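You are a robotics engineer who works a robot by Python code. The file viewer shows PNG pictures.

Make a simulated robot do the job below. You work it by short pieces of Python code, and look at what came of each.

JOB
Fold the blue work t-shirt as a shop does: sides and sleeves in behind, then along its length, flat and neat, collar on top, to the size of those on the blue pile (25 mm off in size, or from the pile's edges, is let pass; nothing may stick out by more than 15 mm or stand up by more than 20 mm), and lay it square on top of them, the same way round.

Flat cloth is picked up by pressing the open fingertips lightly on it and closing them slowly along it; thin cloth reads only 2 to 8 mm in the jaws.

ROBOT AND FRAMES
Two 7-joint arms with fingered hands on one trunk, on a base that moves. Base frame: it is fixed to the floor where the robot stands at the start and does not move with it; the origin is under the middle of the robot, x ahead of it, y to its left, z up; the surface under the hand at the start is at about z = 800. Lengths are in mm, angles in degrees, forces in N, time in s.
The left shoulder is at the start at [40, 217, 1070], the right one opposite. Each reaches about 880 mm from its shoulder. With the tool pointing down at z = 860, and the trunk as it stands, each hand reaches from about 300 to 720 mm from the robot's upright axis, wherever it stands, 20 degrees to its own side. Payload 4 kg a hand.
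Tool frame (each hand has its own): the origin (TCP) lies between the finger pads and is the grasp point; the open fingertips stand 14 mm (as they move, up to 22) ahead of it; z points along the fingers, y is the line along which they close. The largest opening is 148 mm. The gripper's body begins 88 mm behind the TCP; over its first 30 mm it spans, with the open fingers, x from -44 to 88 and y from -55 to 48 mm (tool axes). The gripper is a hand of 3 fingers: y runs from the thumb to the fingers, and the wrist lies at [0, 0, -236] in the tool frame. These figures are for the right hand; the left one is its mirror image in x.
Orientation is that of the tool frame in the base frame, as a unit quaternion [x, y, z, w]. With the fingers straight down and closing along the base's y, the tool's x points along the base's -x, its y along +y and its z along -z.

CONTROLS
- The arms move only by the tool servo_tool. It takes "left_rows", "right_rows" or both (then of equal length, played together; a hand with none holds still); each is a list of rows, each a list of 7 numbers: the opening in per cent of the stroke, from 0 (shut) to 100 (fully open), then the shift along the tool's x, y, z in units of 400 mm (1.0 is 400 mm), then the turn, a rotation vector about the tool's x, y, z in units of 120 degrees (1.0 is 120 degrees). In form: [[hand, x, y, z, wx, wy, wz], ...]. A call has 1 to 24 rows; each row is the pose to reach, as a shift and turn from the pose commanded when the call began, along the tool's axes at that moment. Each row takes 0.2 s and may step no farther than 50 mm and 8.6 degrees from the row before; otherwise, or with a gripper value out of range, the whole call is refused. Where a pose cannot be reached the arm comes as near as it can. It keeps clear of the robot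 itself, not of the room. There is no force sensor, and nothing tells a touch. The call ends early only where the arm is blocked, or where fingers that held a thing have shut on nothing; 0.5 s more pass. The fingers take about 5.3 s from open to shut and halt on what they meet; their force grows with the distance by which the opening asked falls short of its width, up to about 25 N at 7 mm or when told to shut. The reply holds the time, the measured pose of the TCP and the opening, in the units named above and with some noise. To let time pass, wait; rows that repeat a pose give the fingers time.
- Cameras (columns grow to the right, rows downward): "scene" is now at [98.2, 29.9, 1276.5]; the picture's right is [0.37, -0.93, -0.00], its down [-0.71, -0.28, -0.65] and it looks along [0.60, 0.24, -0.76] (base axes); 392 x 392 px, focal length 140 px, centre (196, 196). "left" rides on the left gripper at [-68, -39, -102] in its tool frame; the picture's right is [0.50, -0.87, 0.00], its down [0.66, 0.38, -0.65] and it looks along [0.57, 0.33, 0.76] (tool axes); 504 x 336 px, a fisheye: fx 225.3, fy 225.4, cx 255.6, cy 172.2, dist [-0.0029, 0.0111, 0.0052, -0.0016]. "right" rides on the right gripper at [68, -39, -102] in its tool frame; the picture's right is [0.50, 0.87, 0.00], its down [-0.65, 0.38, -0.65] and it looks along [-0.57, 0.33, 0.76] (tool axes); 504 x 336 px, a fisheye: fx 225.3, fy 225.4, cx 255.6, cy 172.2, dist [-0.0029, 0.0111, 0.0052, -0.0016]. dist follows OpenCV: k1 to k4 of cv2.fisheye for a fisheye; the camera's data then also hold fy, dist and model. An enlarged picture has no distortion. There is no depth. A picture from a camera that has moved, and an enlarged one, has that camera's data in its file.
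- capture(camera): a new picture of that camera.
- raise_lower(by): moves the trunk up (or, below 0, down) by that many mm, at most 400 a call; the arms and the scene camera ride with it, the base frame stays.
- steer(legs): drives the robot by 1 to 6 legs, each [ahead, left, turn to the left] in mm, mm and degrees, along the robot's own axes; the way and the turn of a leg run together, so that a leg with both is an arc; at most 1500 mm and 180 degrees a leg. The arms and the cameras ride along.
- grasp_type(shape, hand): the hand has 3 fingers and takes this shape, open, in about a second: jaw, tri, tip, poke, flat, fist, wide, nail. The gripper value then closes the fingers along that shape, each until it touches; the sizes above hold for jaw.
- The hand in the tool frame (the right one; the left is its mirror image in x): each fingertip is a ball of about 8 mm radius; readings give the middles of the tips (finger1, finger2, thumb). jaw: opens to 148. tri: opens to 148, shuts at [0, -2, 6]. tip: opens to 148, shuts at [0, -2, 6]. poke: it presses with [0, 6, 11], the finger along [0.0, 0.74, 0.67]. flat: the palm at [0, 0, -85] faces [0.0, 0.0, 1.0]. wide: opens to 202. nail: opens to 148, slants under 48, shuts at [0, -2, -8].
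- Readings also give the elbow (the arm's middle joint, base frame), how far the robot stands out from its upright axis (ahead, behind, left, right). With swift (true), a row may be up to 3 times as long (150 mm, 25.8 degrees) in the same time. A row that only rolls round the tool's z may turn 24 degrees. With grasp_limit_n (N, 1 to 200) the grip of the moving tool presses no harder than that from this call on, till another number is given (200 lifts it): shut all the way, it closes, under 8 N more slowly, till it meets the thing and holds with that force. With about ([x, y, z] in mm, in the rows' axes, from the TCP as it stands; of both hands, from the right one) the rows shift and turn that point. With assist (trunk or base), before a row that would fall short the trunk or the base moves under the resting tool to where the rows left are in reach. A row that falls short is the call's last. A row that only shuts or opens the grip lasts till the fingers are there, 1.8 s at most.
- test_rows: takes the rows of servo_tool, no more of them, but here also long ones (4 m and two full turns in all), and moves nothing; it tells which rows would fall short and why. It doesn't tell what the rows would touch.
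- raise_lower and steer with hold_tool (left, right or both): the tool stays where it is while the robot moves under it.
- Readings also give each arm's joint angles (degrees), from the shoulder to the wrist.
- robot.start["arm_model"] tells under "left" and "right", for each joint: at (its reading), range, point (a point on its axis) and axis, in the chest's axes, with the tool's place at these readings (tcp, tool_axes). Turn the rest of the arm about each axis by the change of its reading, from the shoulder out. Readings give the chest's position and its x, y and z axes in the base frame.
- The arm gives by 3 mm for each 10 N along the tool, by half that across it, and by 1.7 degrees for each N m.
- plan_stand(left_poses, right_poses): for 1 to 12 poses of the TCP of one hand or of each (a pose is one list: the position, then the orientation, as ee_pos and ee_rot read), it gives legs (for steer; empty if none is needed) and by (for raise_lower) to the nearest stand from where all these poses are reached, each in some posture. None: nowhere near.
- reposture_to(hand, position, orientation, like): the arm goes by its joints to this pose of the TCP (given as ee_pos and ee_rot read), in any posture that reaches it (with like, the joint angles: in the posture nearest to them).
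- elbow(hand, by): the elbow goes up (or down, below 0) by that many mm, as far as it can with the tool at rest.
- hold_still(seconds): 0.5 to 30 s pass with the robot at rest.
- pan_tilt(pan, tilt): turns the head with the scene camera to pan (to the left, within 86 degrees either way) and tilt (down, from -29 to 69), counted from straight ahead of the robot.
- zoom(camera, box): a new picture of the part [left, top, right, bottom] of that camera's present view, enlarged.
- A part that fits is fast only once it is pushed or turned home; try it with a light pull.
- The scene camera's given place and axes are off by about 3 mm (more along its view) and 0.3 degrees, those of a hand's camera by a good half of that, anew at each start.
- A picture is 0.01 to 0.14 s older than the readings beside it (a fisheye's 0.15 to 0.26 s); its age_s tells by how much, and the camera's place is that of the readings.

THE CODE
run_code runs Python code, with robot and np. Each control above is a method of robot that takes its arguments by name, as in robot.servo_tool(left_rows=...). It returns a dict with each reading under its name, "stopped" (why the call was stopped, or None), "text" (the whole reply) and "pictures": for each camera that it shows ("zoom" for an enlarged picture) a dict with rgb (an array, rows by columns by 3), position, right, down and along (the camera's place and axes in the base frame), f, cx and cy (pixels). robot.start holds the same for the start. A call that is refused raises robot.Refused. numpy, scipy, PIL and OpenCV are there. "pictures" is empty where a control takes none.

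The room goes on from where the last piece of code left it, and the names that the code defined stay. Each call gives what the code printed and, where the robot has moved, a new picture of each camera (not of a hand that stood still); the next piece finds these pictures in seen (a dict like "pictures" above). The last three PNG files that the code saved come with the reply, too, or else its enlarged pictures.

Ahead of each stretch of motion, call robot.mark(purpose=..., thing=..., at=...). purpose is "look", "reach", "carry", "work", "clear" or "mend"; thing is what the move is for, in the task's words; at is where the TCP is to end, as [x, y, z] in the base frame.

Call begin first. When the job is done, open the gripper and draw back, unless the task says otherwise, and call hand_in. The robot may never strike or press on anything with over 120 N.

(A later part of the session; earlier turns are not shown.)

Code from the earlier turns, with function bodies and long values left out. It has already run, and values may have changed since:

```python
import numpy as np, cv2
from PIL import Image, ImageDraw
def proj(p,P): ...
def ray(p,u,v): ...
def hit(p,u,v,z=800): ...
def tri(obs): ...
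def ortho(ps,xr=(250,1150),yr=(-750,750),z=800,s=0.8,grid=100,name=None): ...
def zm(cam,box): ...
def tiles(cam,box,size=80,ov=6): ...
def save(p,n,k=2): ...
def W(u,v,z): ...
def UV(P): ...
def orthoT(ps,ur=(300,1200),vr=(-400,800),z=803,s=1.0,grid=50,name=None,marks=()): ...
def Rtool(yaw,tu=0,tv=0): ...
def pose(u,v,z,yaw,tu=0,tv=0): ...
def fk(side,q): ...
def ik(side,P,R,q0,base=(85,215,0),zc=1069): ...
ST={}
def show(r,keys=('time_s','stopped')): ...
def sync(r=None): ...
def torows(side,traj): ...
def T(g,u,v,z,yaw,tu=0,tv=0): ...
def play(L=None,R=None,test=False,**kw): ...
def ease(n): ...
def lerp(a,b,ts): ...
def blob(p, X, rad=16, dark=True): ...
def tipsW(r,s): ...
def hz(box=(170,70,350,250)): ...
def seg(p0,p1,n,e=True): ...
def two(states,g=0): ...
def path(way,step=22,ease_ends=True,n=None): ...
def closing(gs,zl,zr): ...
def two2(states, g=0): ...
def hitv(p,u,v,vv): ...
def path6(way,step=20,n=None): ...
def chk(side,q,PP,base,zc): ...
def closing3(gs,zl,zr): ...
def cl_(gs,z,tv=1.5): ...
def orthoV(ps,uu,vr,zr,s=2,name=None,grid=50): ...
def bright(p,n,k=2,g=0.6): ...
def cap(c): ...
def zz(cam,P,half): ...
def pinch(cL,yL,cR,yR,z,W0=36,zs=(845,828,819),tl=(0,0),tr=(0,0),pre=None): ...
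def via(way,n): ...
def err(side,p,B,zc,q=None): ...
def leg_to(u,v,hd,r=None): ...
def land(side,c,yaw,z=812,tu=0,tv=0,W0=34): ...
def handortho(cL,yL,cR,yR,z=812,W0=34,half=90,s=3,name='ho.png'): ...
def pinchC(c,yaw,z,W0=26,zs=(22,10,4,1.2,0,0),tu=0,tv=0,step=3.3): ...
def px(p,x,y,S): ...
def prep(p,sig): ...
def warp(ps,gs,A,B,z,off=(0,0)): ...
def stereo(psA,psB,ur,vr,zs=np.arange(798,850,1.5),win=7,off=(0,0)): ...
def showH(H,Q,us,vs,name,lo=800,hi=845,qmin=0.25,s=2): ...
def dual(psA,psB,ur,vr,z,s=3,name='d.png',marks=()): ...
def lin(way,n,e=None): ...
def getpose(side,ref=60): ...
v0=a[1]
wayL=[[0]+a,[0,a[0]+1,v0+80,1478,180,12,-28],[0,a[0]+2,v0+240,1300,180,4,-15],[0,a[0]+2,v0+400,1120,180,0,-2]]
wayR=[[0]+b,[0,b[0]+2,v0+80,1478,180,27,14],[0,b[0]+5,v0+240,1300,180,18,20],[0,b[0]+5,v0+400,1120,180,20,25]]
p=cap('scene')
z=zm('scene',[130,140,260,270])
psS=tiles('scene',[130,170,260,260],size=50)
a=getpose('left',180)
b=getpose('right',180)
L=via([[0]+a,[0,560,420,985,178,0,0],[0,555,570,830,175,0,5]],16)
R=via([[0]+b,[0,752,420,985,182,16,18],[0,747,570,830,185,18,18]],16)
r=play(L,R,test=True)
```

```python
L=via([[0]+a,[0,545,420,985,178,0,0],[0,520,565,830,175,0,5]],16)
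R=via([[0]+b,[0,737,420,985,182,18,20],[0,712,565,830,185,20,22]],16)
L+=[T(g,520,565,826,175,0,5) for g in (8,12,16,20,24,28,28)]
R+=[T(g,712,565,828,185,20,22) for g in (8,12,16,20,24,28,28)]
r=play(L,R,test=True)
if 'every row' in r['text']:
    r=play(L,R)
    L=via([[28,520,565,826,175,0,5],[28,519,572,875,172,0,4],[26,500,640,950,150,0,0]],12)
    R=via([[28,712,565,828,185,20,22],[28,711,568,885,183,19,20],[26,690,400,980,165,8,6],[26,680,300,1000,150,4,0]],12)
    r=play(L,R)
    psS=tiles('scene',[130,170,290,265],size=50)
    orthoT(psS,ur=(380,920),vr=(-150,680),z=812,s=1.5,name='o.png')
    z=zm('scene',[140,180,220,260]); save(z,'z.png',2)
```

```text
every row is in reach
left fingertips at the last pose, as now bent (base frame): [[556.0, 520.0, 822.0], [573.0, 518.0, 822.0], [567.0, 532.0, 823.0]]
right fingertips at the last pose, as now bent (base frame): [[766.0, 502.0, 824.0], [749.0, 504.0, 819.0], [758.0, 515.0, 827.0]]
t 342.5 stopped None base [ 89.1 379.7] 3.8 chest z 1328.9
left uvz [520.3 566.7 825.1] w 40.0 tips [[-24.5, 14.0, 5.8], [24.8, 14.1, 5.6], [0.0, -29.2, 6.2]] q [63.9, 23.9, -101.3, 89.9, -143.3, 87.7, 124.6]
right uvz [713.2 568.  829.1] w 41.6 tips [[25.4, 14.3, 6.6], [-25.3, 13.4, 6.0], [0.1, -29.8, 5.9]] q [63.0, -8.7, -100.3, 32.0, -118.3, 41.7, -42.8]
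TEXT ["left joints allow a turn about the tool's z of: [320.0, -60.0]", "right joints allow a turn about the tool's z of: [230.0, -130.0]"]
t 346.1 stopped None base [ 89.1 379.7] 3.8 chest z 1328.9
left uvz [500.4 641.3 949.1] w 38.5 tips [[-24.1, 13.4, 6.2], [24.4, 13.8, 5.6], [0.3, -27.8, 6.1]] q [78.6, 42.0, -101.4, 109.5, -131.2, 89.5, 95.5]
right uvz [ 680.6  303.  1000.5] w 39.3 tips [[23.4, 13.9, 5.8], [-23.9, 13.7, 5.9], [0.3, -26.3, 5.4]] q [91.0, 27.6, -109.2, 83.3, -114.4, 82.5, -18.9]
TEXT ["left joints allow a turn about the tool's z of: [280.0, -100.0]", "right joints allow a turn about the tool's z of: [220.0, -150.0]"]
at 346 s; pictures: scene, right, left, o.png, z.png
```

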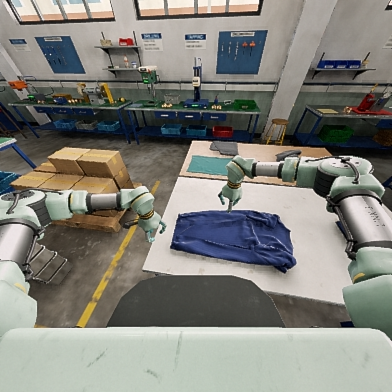

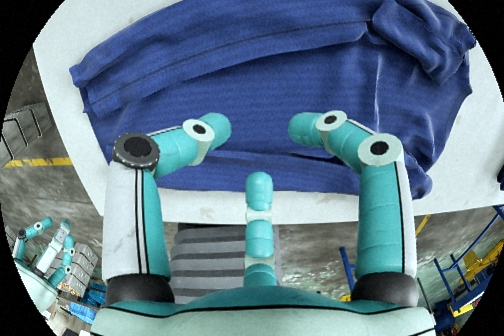

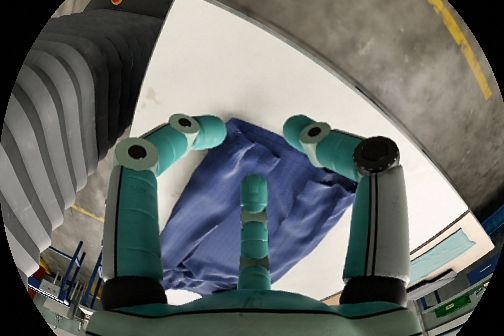

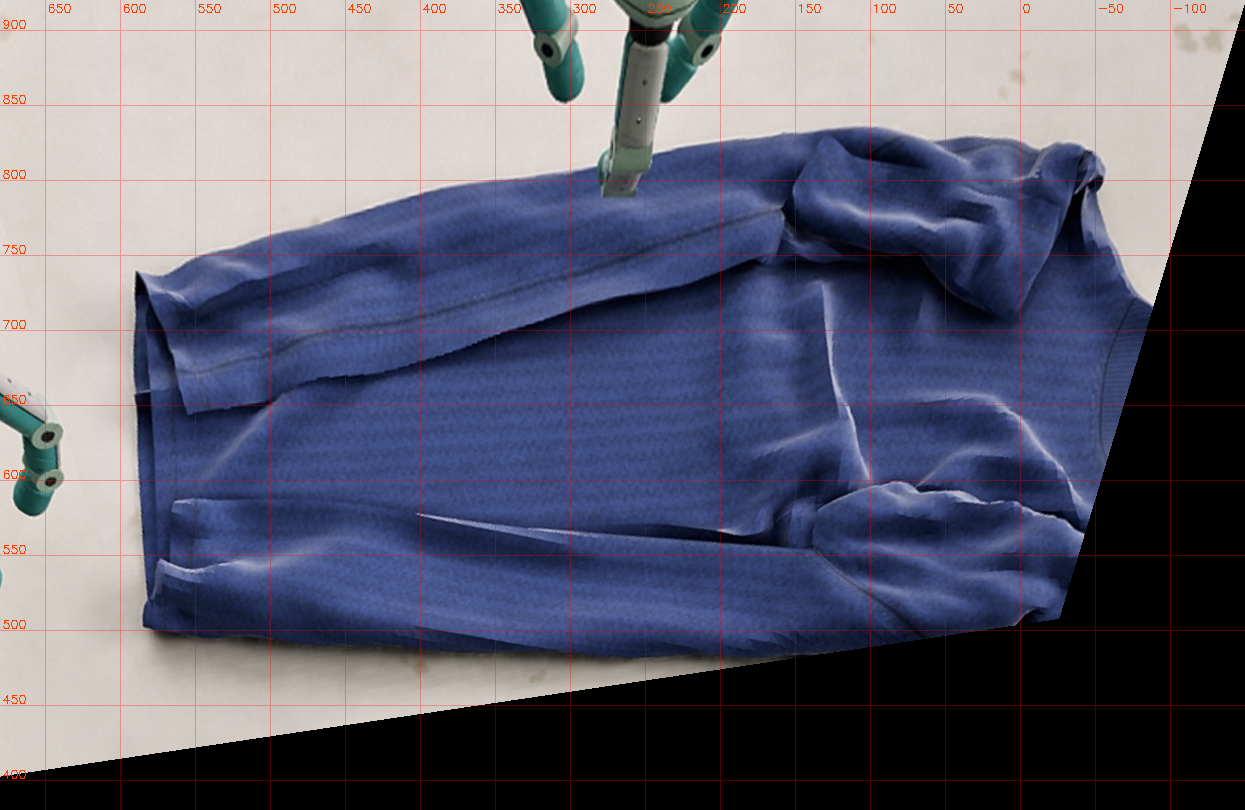

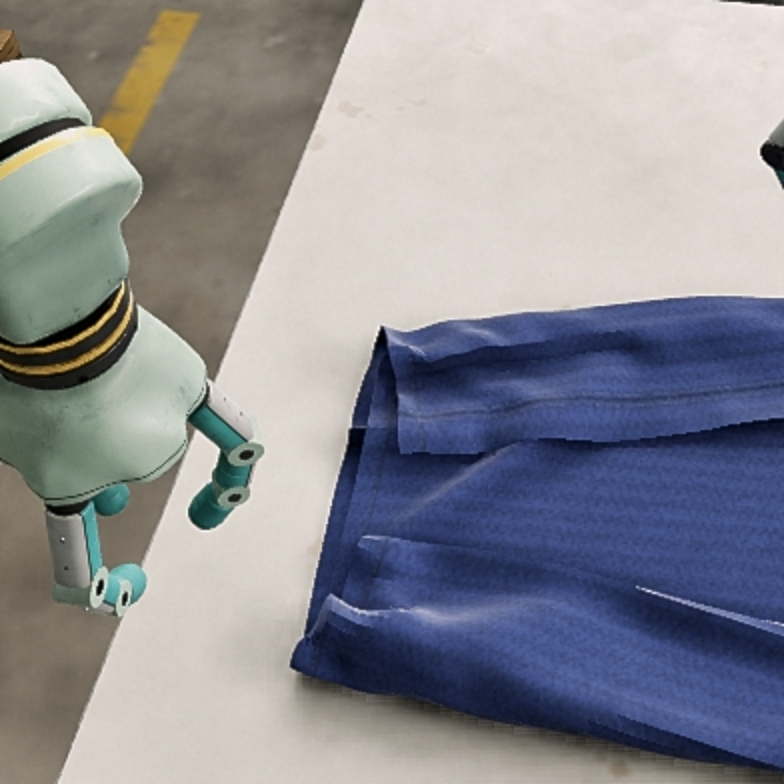

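```python
psS=tiles('scene',[225,200,305,280],size=44)
orthoT(psS,ur=(400,880),vr=(-150,260),z=815,s=2.2,grid=25,name='o.png')
z=zm('scene',[235,205,305,275]); save(z,'z.png',2)
z1=zm('right',[350,0,490,140]); save(z1,'z2.png',2)
```

```text
at 346 s; pictures: o.png, z.png, z2.png
```

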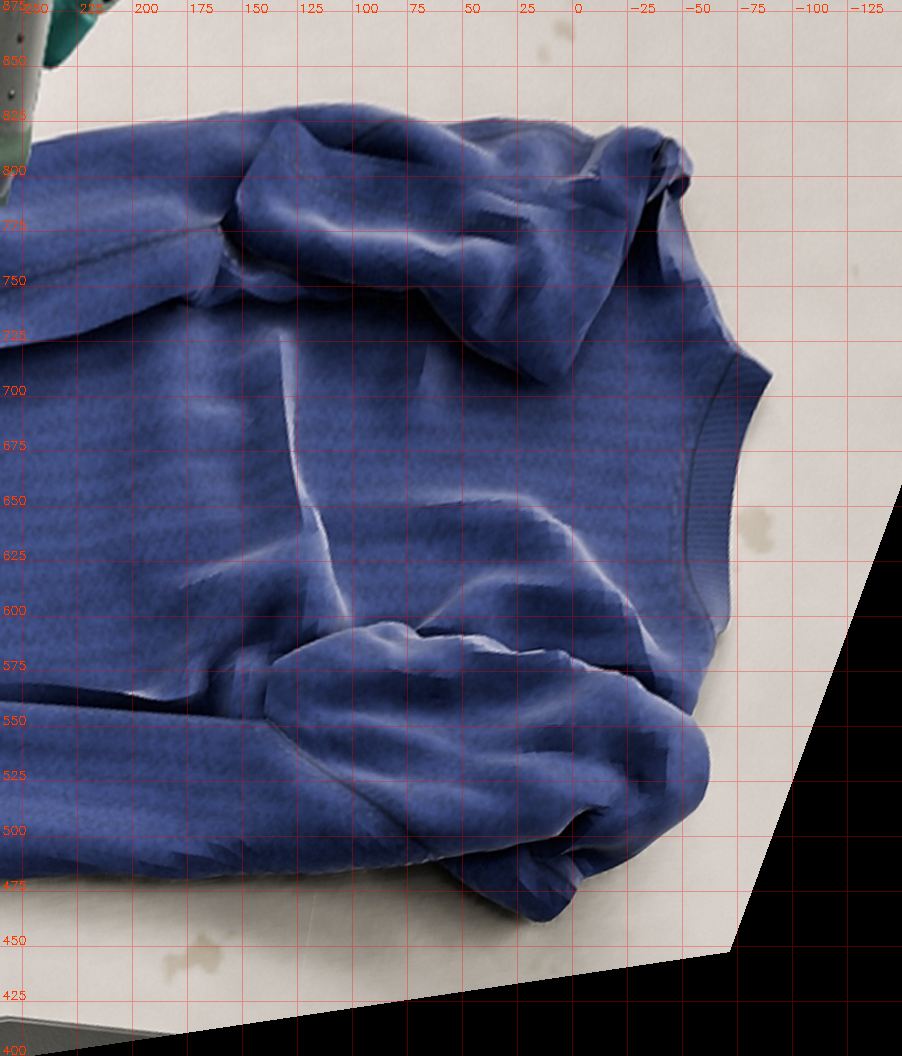

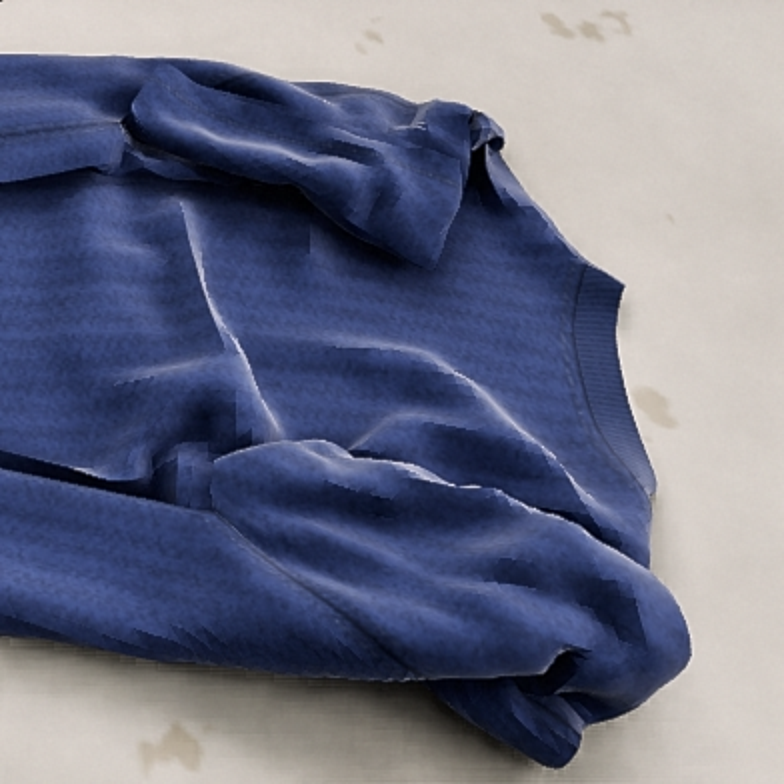

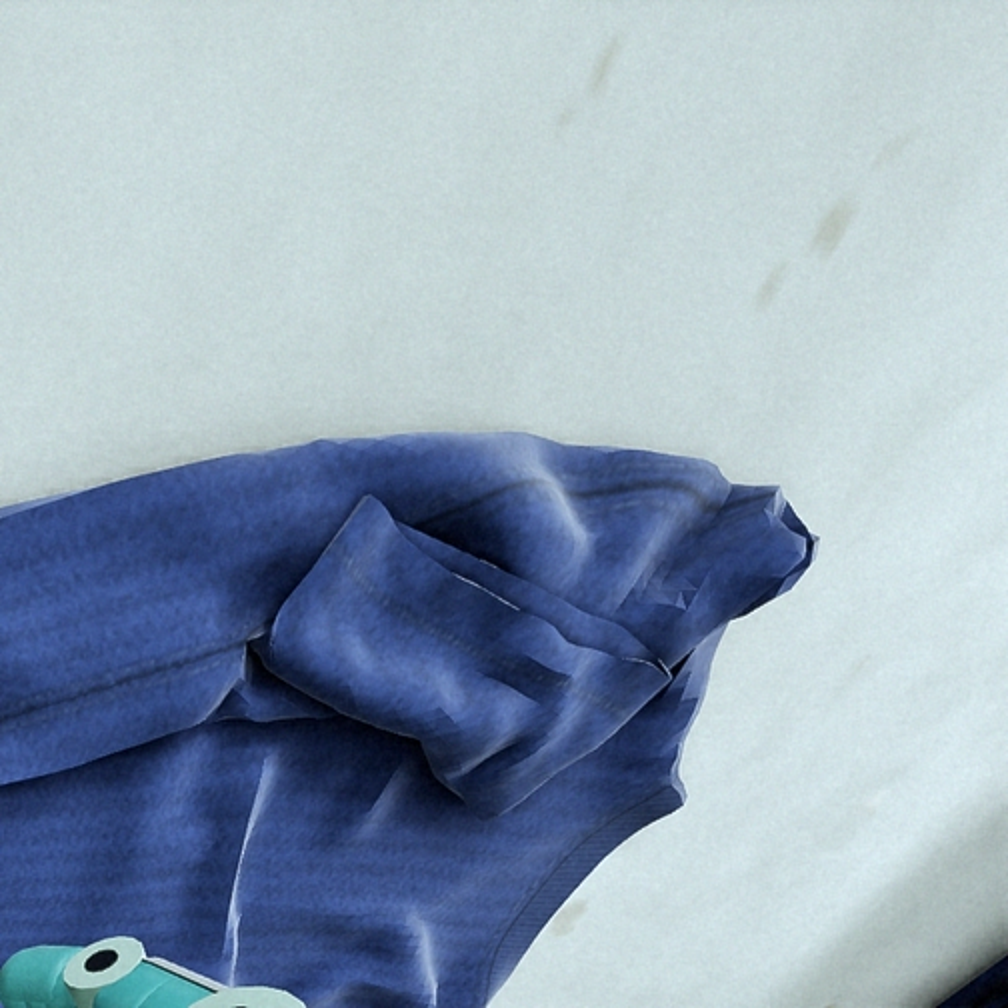

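```python
r=ST['r']; qL=np.array(r['left_joint angles']); qR=np.array(r['right_joint angles'])
print('A pinch'); B=(86,520,25)
chk('left',qL,[pose(555,540,817,165),pose(430,545,900,165),pose(420,580,1100,165),pose(420,600,1300,165,0,0)],B,1329)
chk('right',qR,[pose(664,530,817,165),pose(800,545,950,165,15),pose(890,580,1100,165,35,10),pose(900,600,1300,165,48,10)],B,1329)
print('B drag')
for hd,bv in ((-28,0),(-35,0),(-35,60),(-28,60)):
    B=(86,bv,hd); print(B)
    chk('left',np.array([95,30,-96,55,-120,100,-60.]),[pose(950,0,930,-15,38,0),pose(950,0,830,-15,35,0)],B,1115)
    chk('right',np.array([100,-10,-100,95,-105,90,130.]),[pose(450,0,930,-15,0,0),pose(450,0,830,-15,0,0),pose(450,0,830,-15,0,15)],B,1115)
```

```text
A pinch
left [555. 540. 817.] [  54.5  -21.   -90.3   43.1 -148.6   89.4   92.1] 1.2
left [430. 545. 900.] [  59.9   -5.1  -95.5   95.6 -155.4  110.2  116.3] 0.0
left [ 420.  580. 1100.] [  81.    -1.7  -80.6  111.8 -140.3  127.8  116.6] 0.0
left [ 420.  600. 1300.] [ 104.5   -0.5  -66.3  101.5 -123.9  140.3  104.4] 0.0
right [664. 530. 817.] [  70.3   30.9 -110.6   71.5 -116.    66.   -21.8] 0.0
right [800. 545. 950.] [  83.8   29.2 -110.8   63.1 -117.9   70.   -29. ] 0.0
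right [ 890.  580. 1100.] [  93.4   30.9 -106.4   64.5 -128.    63.5  -19.2] 0.0
right [ 900.  600. 1300.] [ 111.    27.8 -108.2   66.5 -132.2   73.8  -19.9] 0.0
B drag
(86, 0, -28)
left [950.  -0. 930.] [  93.1   34.   -98.7   52.6 -134.1   72.4  -70.1] 0.0
left [950.  -0. 830.] [  83.    30.2  -96.4   43.2 -131.6   63.8  -70. ] 0.0
right [450.  -0. 930.] [ 105.   -13.9  -94.8   95.9 -105.1   96.3  155.8] 0.0
right [450.  -0. 830.] [  94.3  -15.4 -103.6   95.9 -113.2   89.2  161.1] 0.0
right [450.  -0. 830.] [  87.4   -5.1  -98.5  101.8 -113.8   80.1  160.8] 0.0
(86, 0, -35)
left [950.  -0. 930.] [  94.2   46.7  -99.5   63.5 -137.9   75.3  -65.8] 0.0
left [950.  -0. 830.] [  83.4   43.7  -97.5   56.1 -135.6   66.   -63.1] 0.0
right [450.  -0. 930.] [ 105.6  -20.5  -94.2   90.7 -104.2   96.3  150.2] 0.0
right [450.  -0. 830.] [  88.4  -21.   -98.3   90.7 -121.6   98.8  151.6] 0.0
right [450.  -0. 830.] [  80.9  -11.4  -92.5   96.3 -121.    90.6  150.6] 0.0
(86, 60, -35)
left [950.  -0. 930.] [  93.9   37.6 -100.1   55.3 -136.8   75.5  -65.1] 0.0
left [950.  -0. 830.] [  83.4   34.3  -97.7   46.7 -134.4   66.6  -63.9] 0.0
right [450.  -0. 930.] [ 105.4  -11.9  -95.7   96.5 -104.4   95.5  147.5] 0.0
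right [450.  -0. 830.] [  94.8  -13.4 -104.2   96.5 -112.6   88.4  152.9] 0.0
right [450.  -0. 830.] [  87.8   -3.6  -98.8  100.1 -110.6   80.3  149.6] 0.0
(86, 60, -28)
left [950.  -0. 930.] [  92.5   23.8  -99.1   41.1 -131.9   72.   -71.4] 0.0
left [950.  -0. 830.] [  82.4   17.9  -95.6   26.5 -128.1   62.8  -75.2] 0.0
right [450.  -0. 930.] [ 105.    -5.   -96.2  102.  -105.3   95.6  153. ] 0.0
right [450.  -0. 830.] [  94.6   -6.4 -104.3  102.  -114.3   88.8  158.5] 0.0
right [450.  -0. 830.] [  87.8    3.7  -98.8  105.8 -112.8   79.9  155.7] 0.0
at 346 s; pictures: none, as the robot has not moved
```

```python
robot.mark(purpose="mend", thing="blue work t-shirt: take the hem's near corner", at=[float(x) for x in W(555,540,817)])
r=robot.steer(legs=[leg_to(86,470,22)]); show(r); sync()
a=getpose('left',180); b=getpose('right',180); print(np.round(a,1),np.round(b,1))
cL=(555,540)
L=via([[24]+a,[22,500,620,915,165,0,0],[22,cL[0],cL[1],858,165,0,0]],12)
r=play(L,None,test=True)
if 'every row' in r['text']:
    r=play(L,None)
    handortho(cL,165,None,0,z=808,W0=22,half=130)
```

```text
t 348.1 stopped None base [ 86.3 472.9] 17.5 chest z 1328.9
left uvz [422.6 821.3 949.2] w 38.2 tips [[-24.1, 13.4, 6.2], [24.4, 13.8, 5.6], [0.3, -27.8, 6.1]] q [78.5, 42.0, -101.4, 109.6, -131.3, 89.5, 95.5]
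right uvz [ 678.3  534.9 1000.5] w 39.3 tips [[23.4, 13.9, 5.8], [-23.9, 13.7, 5.9], [0.3, -26.3, 5.4]] q [91.0, 27.6, -109.2, 83.3, -114.4, 82.4, -19.0]
[422.6 821.3 949.2 163.8  -0.1  -0.2] [ 678.3  534.9 1000.5  163.9    3.8    1. ]
every row is in reach
left fingertips at the last pose, as now bent (base frame): [[570.0, 488.0, 851.0], [615.0, 472.0, 851.0], [606.0, 520.0, 852.0]]
t 351.1 stopped None base [ 86.4 472.6] 17.5 chest z 1328.9
left uvz [555.2 539.2 857.1] w 33.3 tips [[-21.2, 12.9, 5.9], [21.5, 11.7, 6.3], [-0.6, -24.9, 6.5]] q [66.0, -7.8, -99.5, 63.4, -135.3, 88.8, 102.4]
right uvz [ 678.9  534.  1000. ] w 39.3 tips [[23.4, 13.9, 5.8], [-23.9, 13.7, 5.9], [0.3, -26.3, 5.4]] q [91.0, 27.5, -109.2, 83.3, -114.4, 82.5, -18.9]
TEXT ["left joints allow a turn about the tool's z of: [280.0, -80.0]"]
at 351 s; pictures: scene, right, left, ho.png
```

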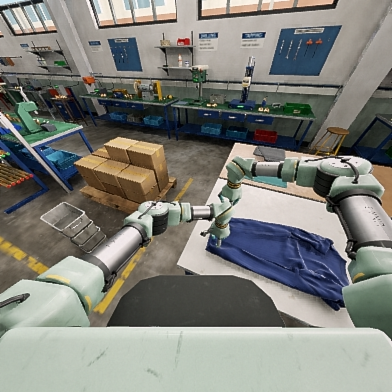

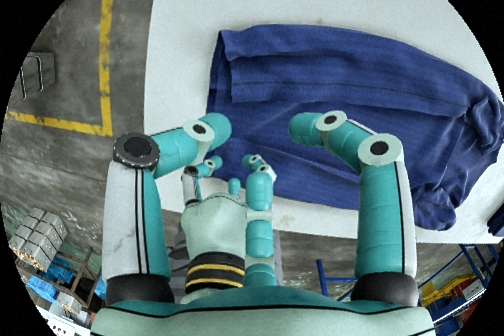

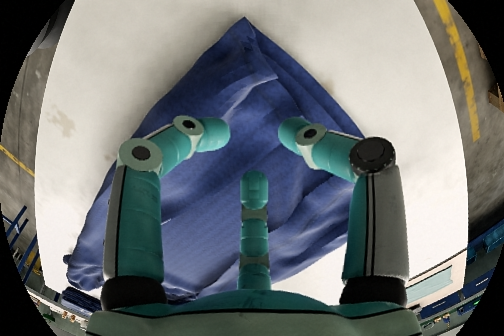

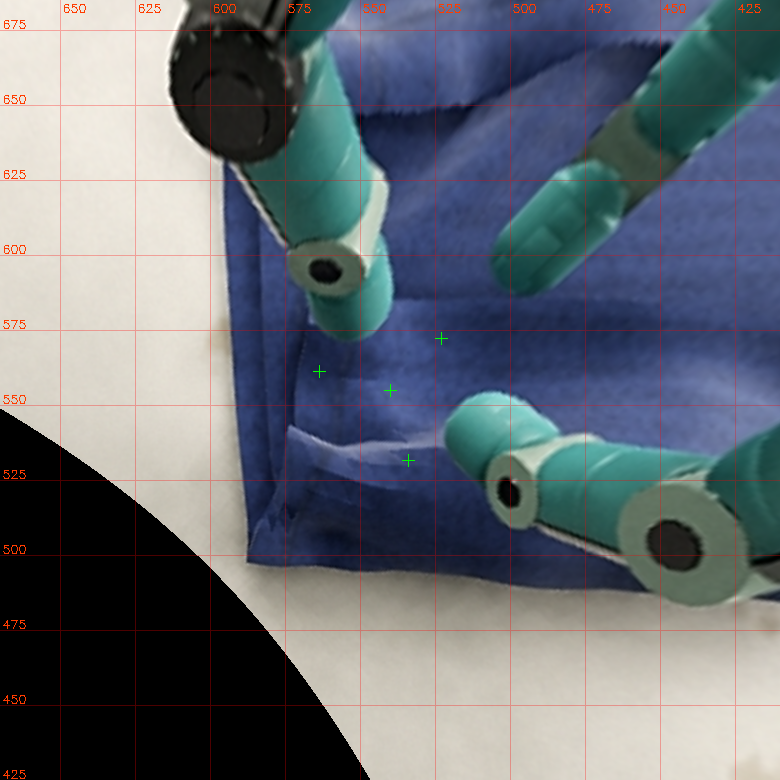

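```python
cL=(558,538)
L=pinchC(cL,165,816.8,W0=22)
r=play(L,None,test=True)
if 'every row' in r['text']:
    r=play(L,None)
    L=via([[0,cL[0],cL[1],816.8,165,0,0],[0,cL[0]-4,cL[1],845,165,0,0],[0,525,540,872,165,0,0]],6)
    r=play(L,None)
    z=zm('right',[150,0,350,200]); save(z,'z.png',2)
    z=zm('left',[110,0,400,290]); save(z,'z2.png',2)
```

```text
every row is in reach
left fingertips at the last pose, as now bent (base frame): [[576.0, 486.0, 810.0], [616.0, 473.0, 810.0], [608.0, 515.0, 810.0]]
t 354.5 stopped None base [ 86.4 472.6] 17.5 chest z 1328.9
left uvz [558.6 536.7 816.7] w 18.7 tips [[-8.1, 3.2, 0.2], [8.4, 4.1, 0.1], [0.0, -9.6, 1.8]] q [61.6, -10.7, -100.0, 54.0, -135.5, 84.0, 99.3]
right uvz [ 678.9  534.  1000. ] w 39.3 tips [[23.4, 13.9, 5.8], [-23.9, 13.7, 5.9], [0.3, -26.3, 5.4]] q [91.0, 27.5, -109.2, 83.3, -114.4, 82.4, -18.9]
TEXT ["left joints allow a turn about the tool's z of: [280.0, -80.0]"]
t 356.7 stopped None base [ 86.4 472.6] 17.5 chest z 1328.9
left uvz [525.2 539.1 871.5] w 18.7 tips [[-8.1, 3.2, 0.2], [8.4, 4.1, 0.1], [0.0, -9.6, 1.8]] q [67.4, -3.9, -100.4, 75.4, -137.5, 91.3, 109.4]
right uvz [679.  534.  999.9] w 39.3 tips [[23.4, 13.9, 5.8], [-23.9, 13.7, 5.9], [0.3, -26.3, 5.4]] q [91.0, 27.6, -109.2, 83.3, -114.4, 82.4, -18.9]
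TEXT ["left joints allow a turn about the tool's z of: [290.0, -80.0]"]
at 357 s; pictures: scene, left, z.png, z2.png
```

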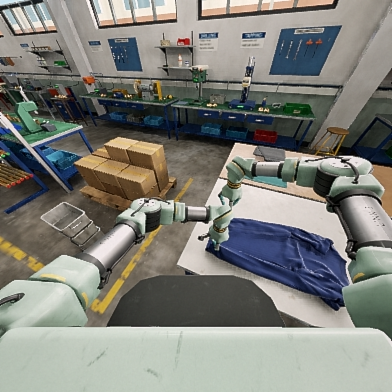

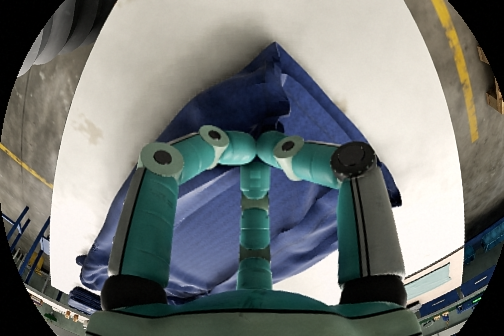

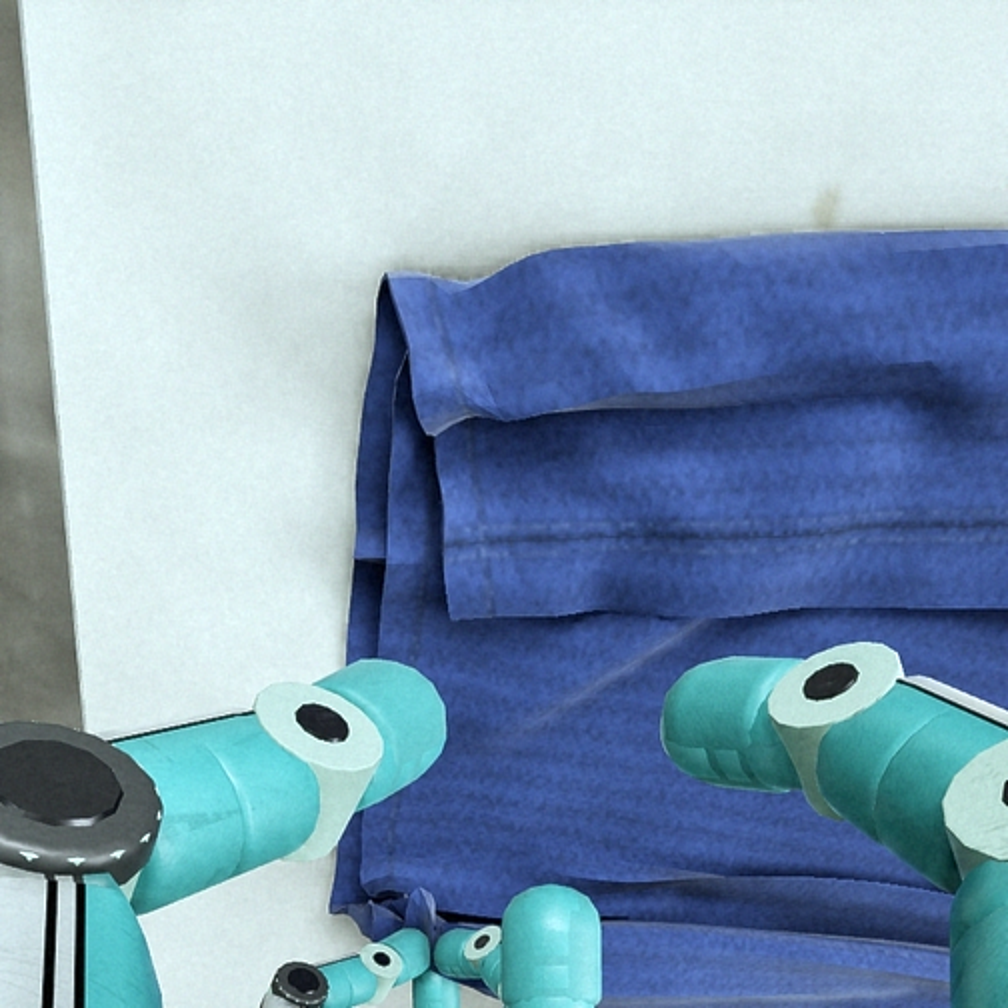

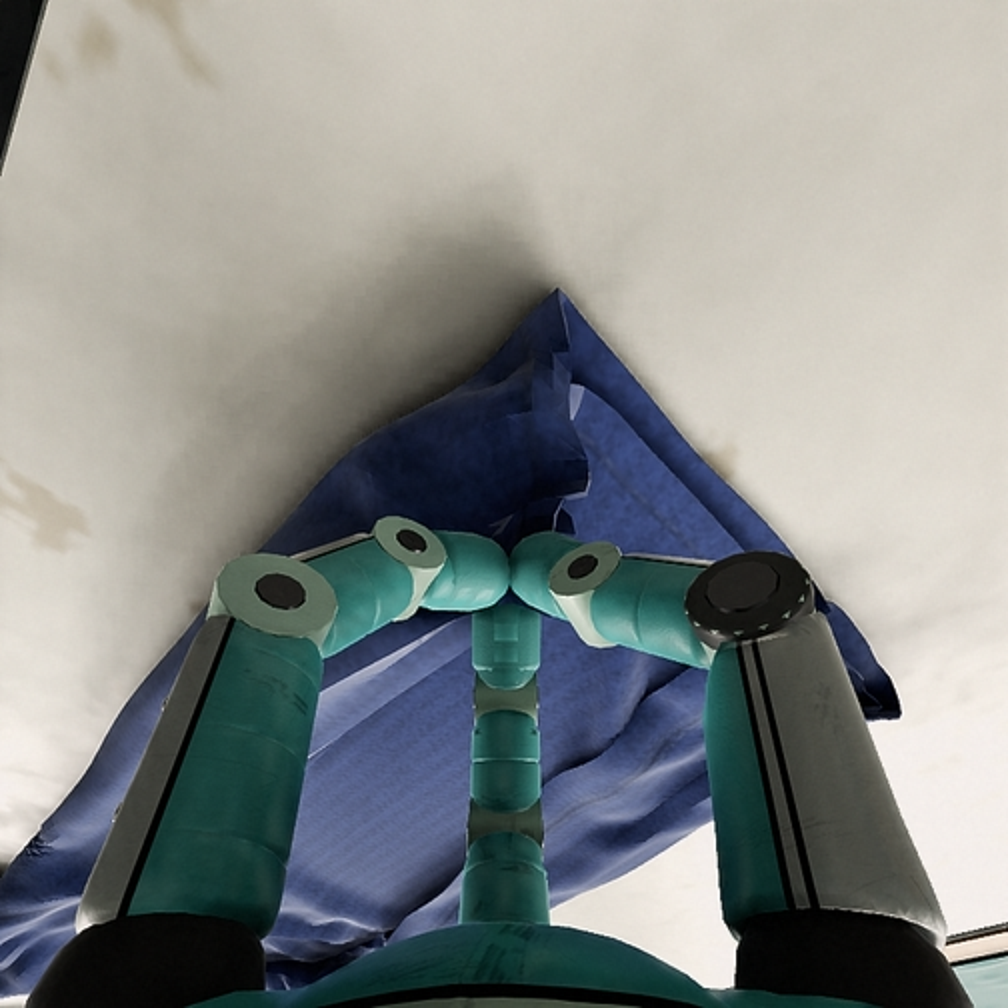

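```python
zR=zm('right',[150,0,350,200])
for q in ((450,620),(445,545),(432,435),(600,612)): print(UV(hit(*px(zR,*q,1008),808)).round(1))
```

```text
[638.8 556.4 808. ]
[664.1 562.7 808. ]
[696.4 572.6 808. ]
[654.7 504.3 808. ]
at 357 s; pictures: 718_zoom.png
```

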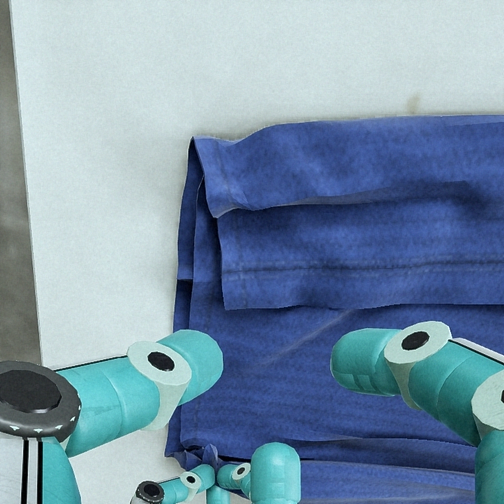

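```python
robot.mark(purpose="mend", thing="blue work t-shirt: take the hem's far corner", at=[float(x) for x in W(678,536,817)])
cR=(678,536); b=getpose('right',180)
R=via([[26]+b,[22,678,536,900,165,0,0],[22,cR[0],cR[1],845,165,0,0]],8)+pinchC(cR,165,816.8,W0=22,zs=(14,5,1.2,0,0))
L=via([[0,525,540,872,165,0,0],[0,490,540,882,165,0,0],[0,455,540,868,165,0,0]],6)
L+=[L[-1]]*(len(R)-len(L))
r=play(L,R,test=True)
if 'every row' in r['text']:
    r=play(L,R)
    R=via([[0,cR[0],cR[1],816.8,165,0,0],[0,cR[0]+4,cR[1],845,165,0,0],[0,712,540,875,165,2,0]],6)
    r=play(None,R)
    z=zm('right',[110,0,400,290]); save(z,'z.png',2)
    z=zm('scene',[180,190,290,300]); save(z,'z2.png',2)
```

```text
every row is in reach
left fingertips at the last pose, as now bent (base frame): [[489.0, 502.0, 866.0], [504.0, 495.0, 866.0], [501.0, 511.0, 865.0]]
right fingertips at the last pose, as now bent (base frame): [[738.0, 458.0, 811.0], [693.0, 474.0, 810.0], [729.0, 504.0, 811.0]]
t 362.0 stopped None base [ 86.4 472.6] 17.5 chest z 1328.9
left uvz [454.4 540.6 867.3] w 18.7 tips [[-8.1, 3.2, 0.2], [8.4, 4.1, 0.1], [0.0, -9.6, 1.8]] q [65.7, 1.6, -103.2, 93.2, -144.0, 94.2, 121.5]
right uvz [678.8 535.7 816.6] w 19.0 tips [[8.1, 2.9, 0.9], [-7.7, 4.5, 0.5], [0.5, -10.5, 2.8]] q [70.2, 17.3, -108.9, 55.2, -111.9, 69.3, -29.8]
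TEXT ["left joints allow a turn about the tool's z of: [320.0, -70.0]", "right joints allow a turn about the tool's z of: [220.0, -140.0]"]
t 363.8 stopped None base [ 86.4 472.7] 17.5 chest z 1328.9
left uvz [454.5 540.6 867.3] w 18.7 tips [[-8.1, 3.2, 0.2], [8.4, 4.1, 0.1], [0.0, -9.6, 1.8]] q [65.7, 1.6, -103.3, 93.3, -144.0, 94.2, 121.5]
right uvz [712.4 540.  874.3] w 19.0 tips [[8.1, 2.9, 0.9], [-7.7, 4.5, 0.5], [-0.2, -9.7, 3.5]] q [76.3, 18.1, -108.8, 55.6, -110.5, 73.7, -33.2]
TEXT ["right joints allow a turn about the tool's z of: [220.0, -140.0]"]
at 364 s; pictures: scene, right, left, z.png, z2.png
```

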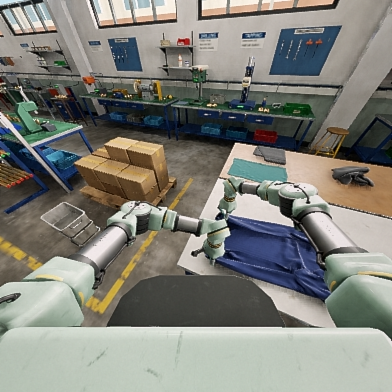

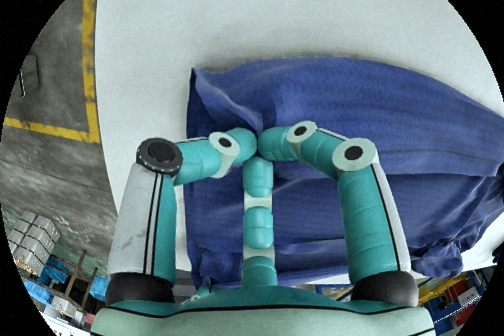

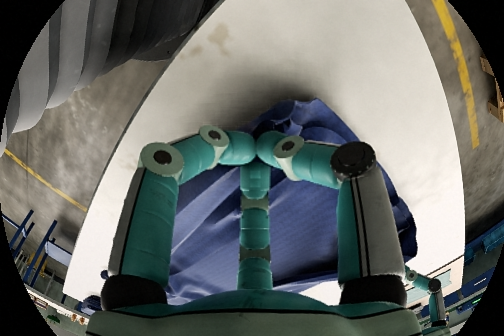

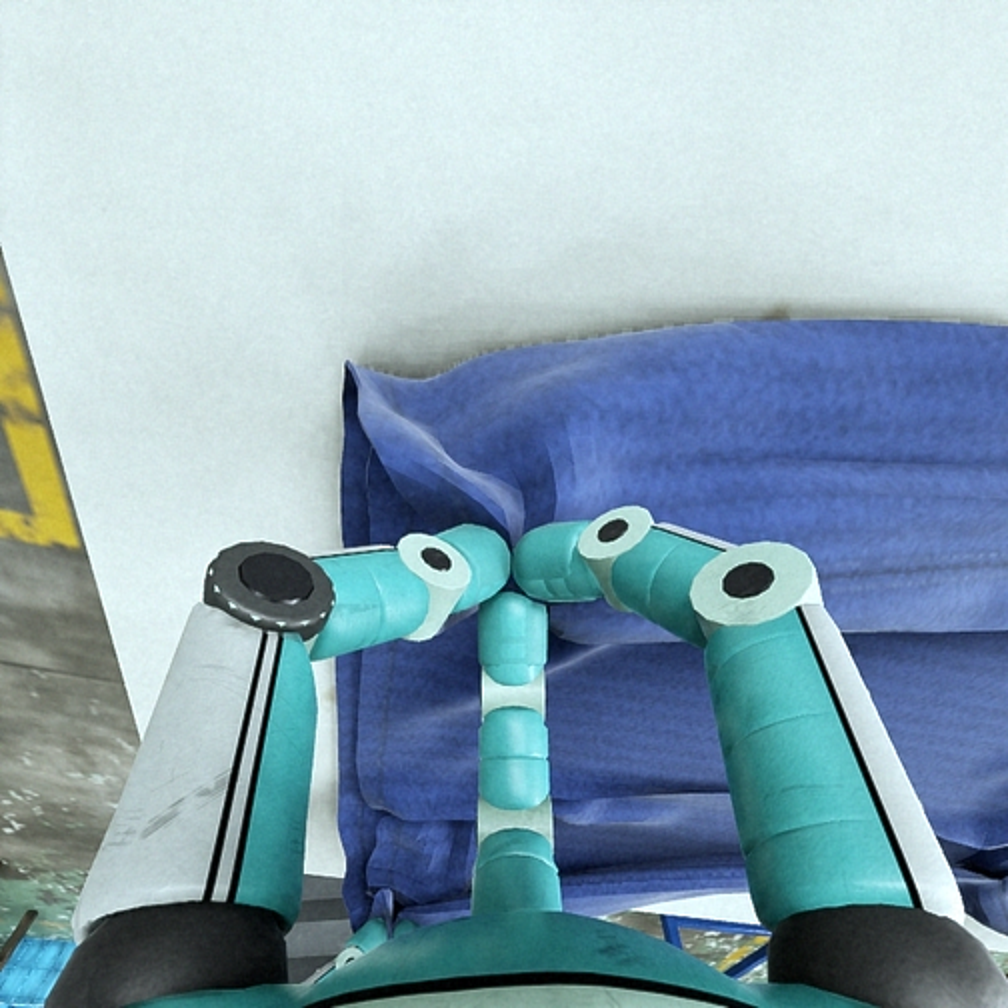

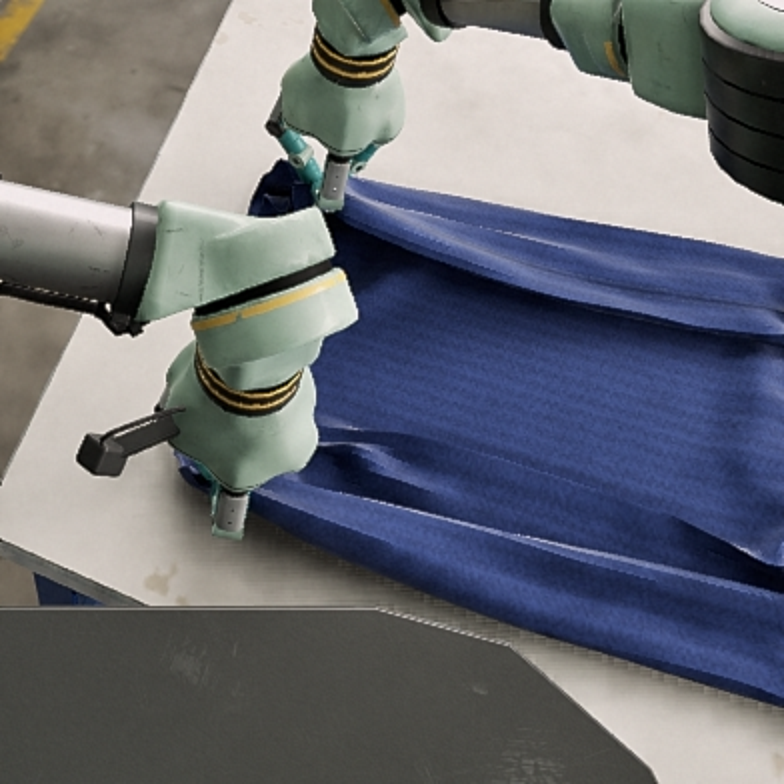

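```python
robot.mark(purpose="mend", thing="blue work t-shirt: spread the hem and lift it", at=[float(x) for x in W(460,590,1200)])
a=getpose('left',180); b=getpose('right',180)
L=via([[0]+a,[0,457,555,960,165,0,0],[0,460,590,1150,160,0,0]],14)
R=via([[0]+b,[0,815,555,960,165,20,3],[0,880,590,1150,160,34,8]],14)
r=play(L,R,test=True)
if 'every row' in r['text']:
    r=play(L,R)
    z=zm('scene',[140,120,330,310]); save(z,'z.png',2)
```

```text
every row is in reach
left fingertips at the last pose, as now bent (base frame): [[498.0, 551.0, 1148.0], [512.0, 544.0, 1148.0], [510.0, 560.0, 1147.0]]
right fingertips at the last pose, as now bent (base frame): [[931.0, 510.0, 1152.0], [919.0, 516.0, 1144.0], [931.0, 525.0, 1151.0]]
t 367.6 stopped None base [ 86.4 472.6] 17.5 chest z 1328.9
left uvz [ 459.3  590.3 1149.6] w 18.7 tips [[-6.7, 2.7, 1.3], [8.4, 4.1, 0.1], [0.0, -9.6, 1.8]] q [96.0, 9.8, -85.8, 109.3, -120.5, 113.7, 110.3]
right uvz [ 880.3  590.1 1149.7] w 18.7 tips [[9.6, 2.7, 2.2], [-7.7, 4.5, 0.5], [-0.2, -9.7, 3.5]] q [98.1, 16.4, -106.9, 51.7, -121.4, 70.3, -22.4]
TEXT ["left joints allow a turn about the tool's z of: [290.0, -90.0]", "right joints allow a turn about the tool's z of: [210.0, -150.0]"]
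at 368 s; pictures: scene, right, left, z.png
```

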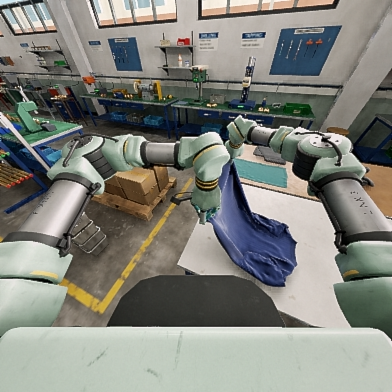

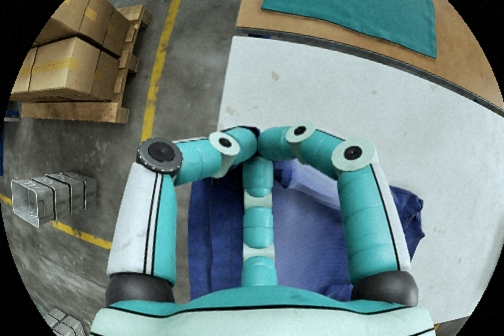

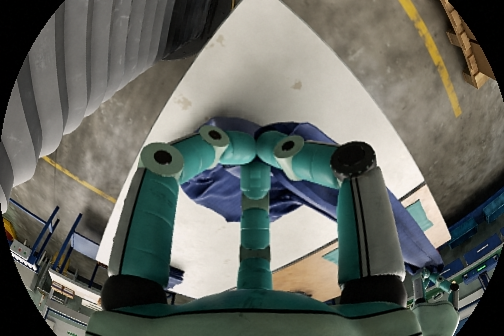

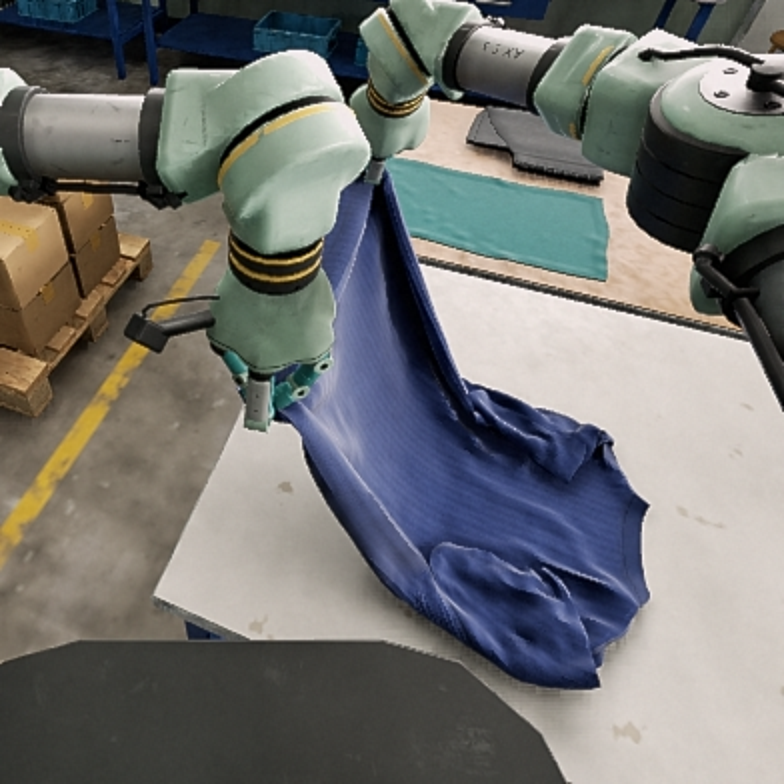

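```python
psS=tiles('scene',[225,200,305,295],size=44)
orthoT(psS,ur=(400,900),vr=(20,480),z=815,s=2.2,grid=25,name='o.png')
z=zm('scene',[228,210,308,290]); save(z,'z.png',2)
pl=zm('left',[170,100,400,330]); pr=zm('right',[160,110,380,330])
Image.fromarray(np.concatenate([pl['rgb'],pr['rgb']],1)).resize((1512,756),Image.LANCZOS).save('lr.png')
```

```text
at 368 s; pictures: o.png, z.png, lr.png
```

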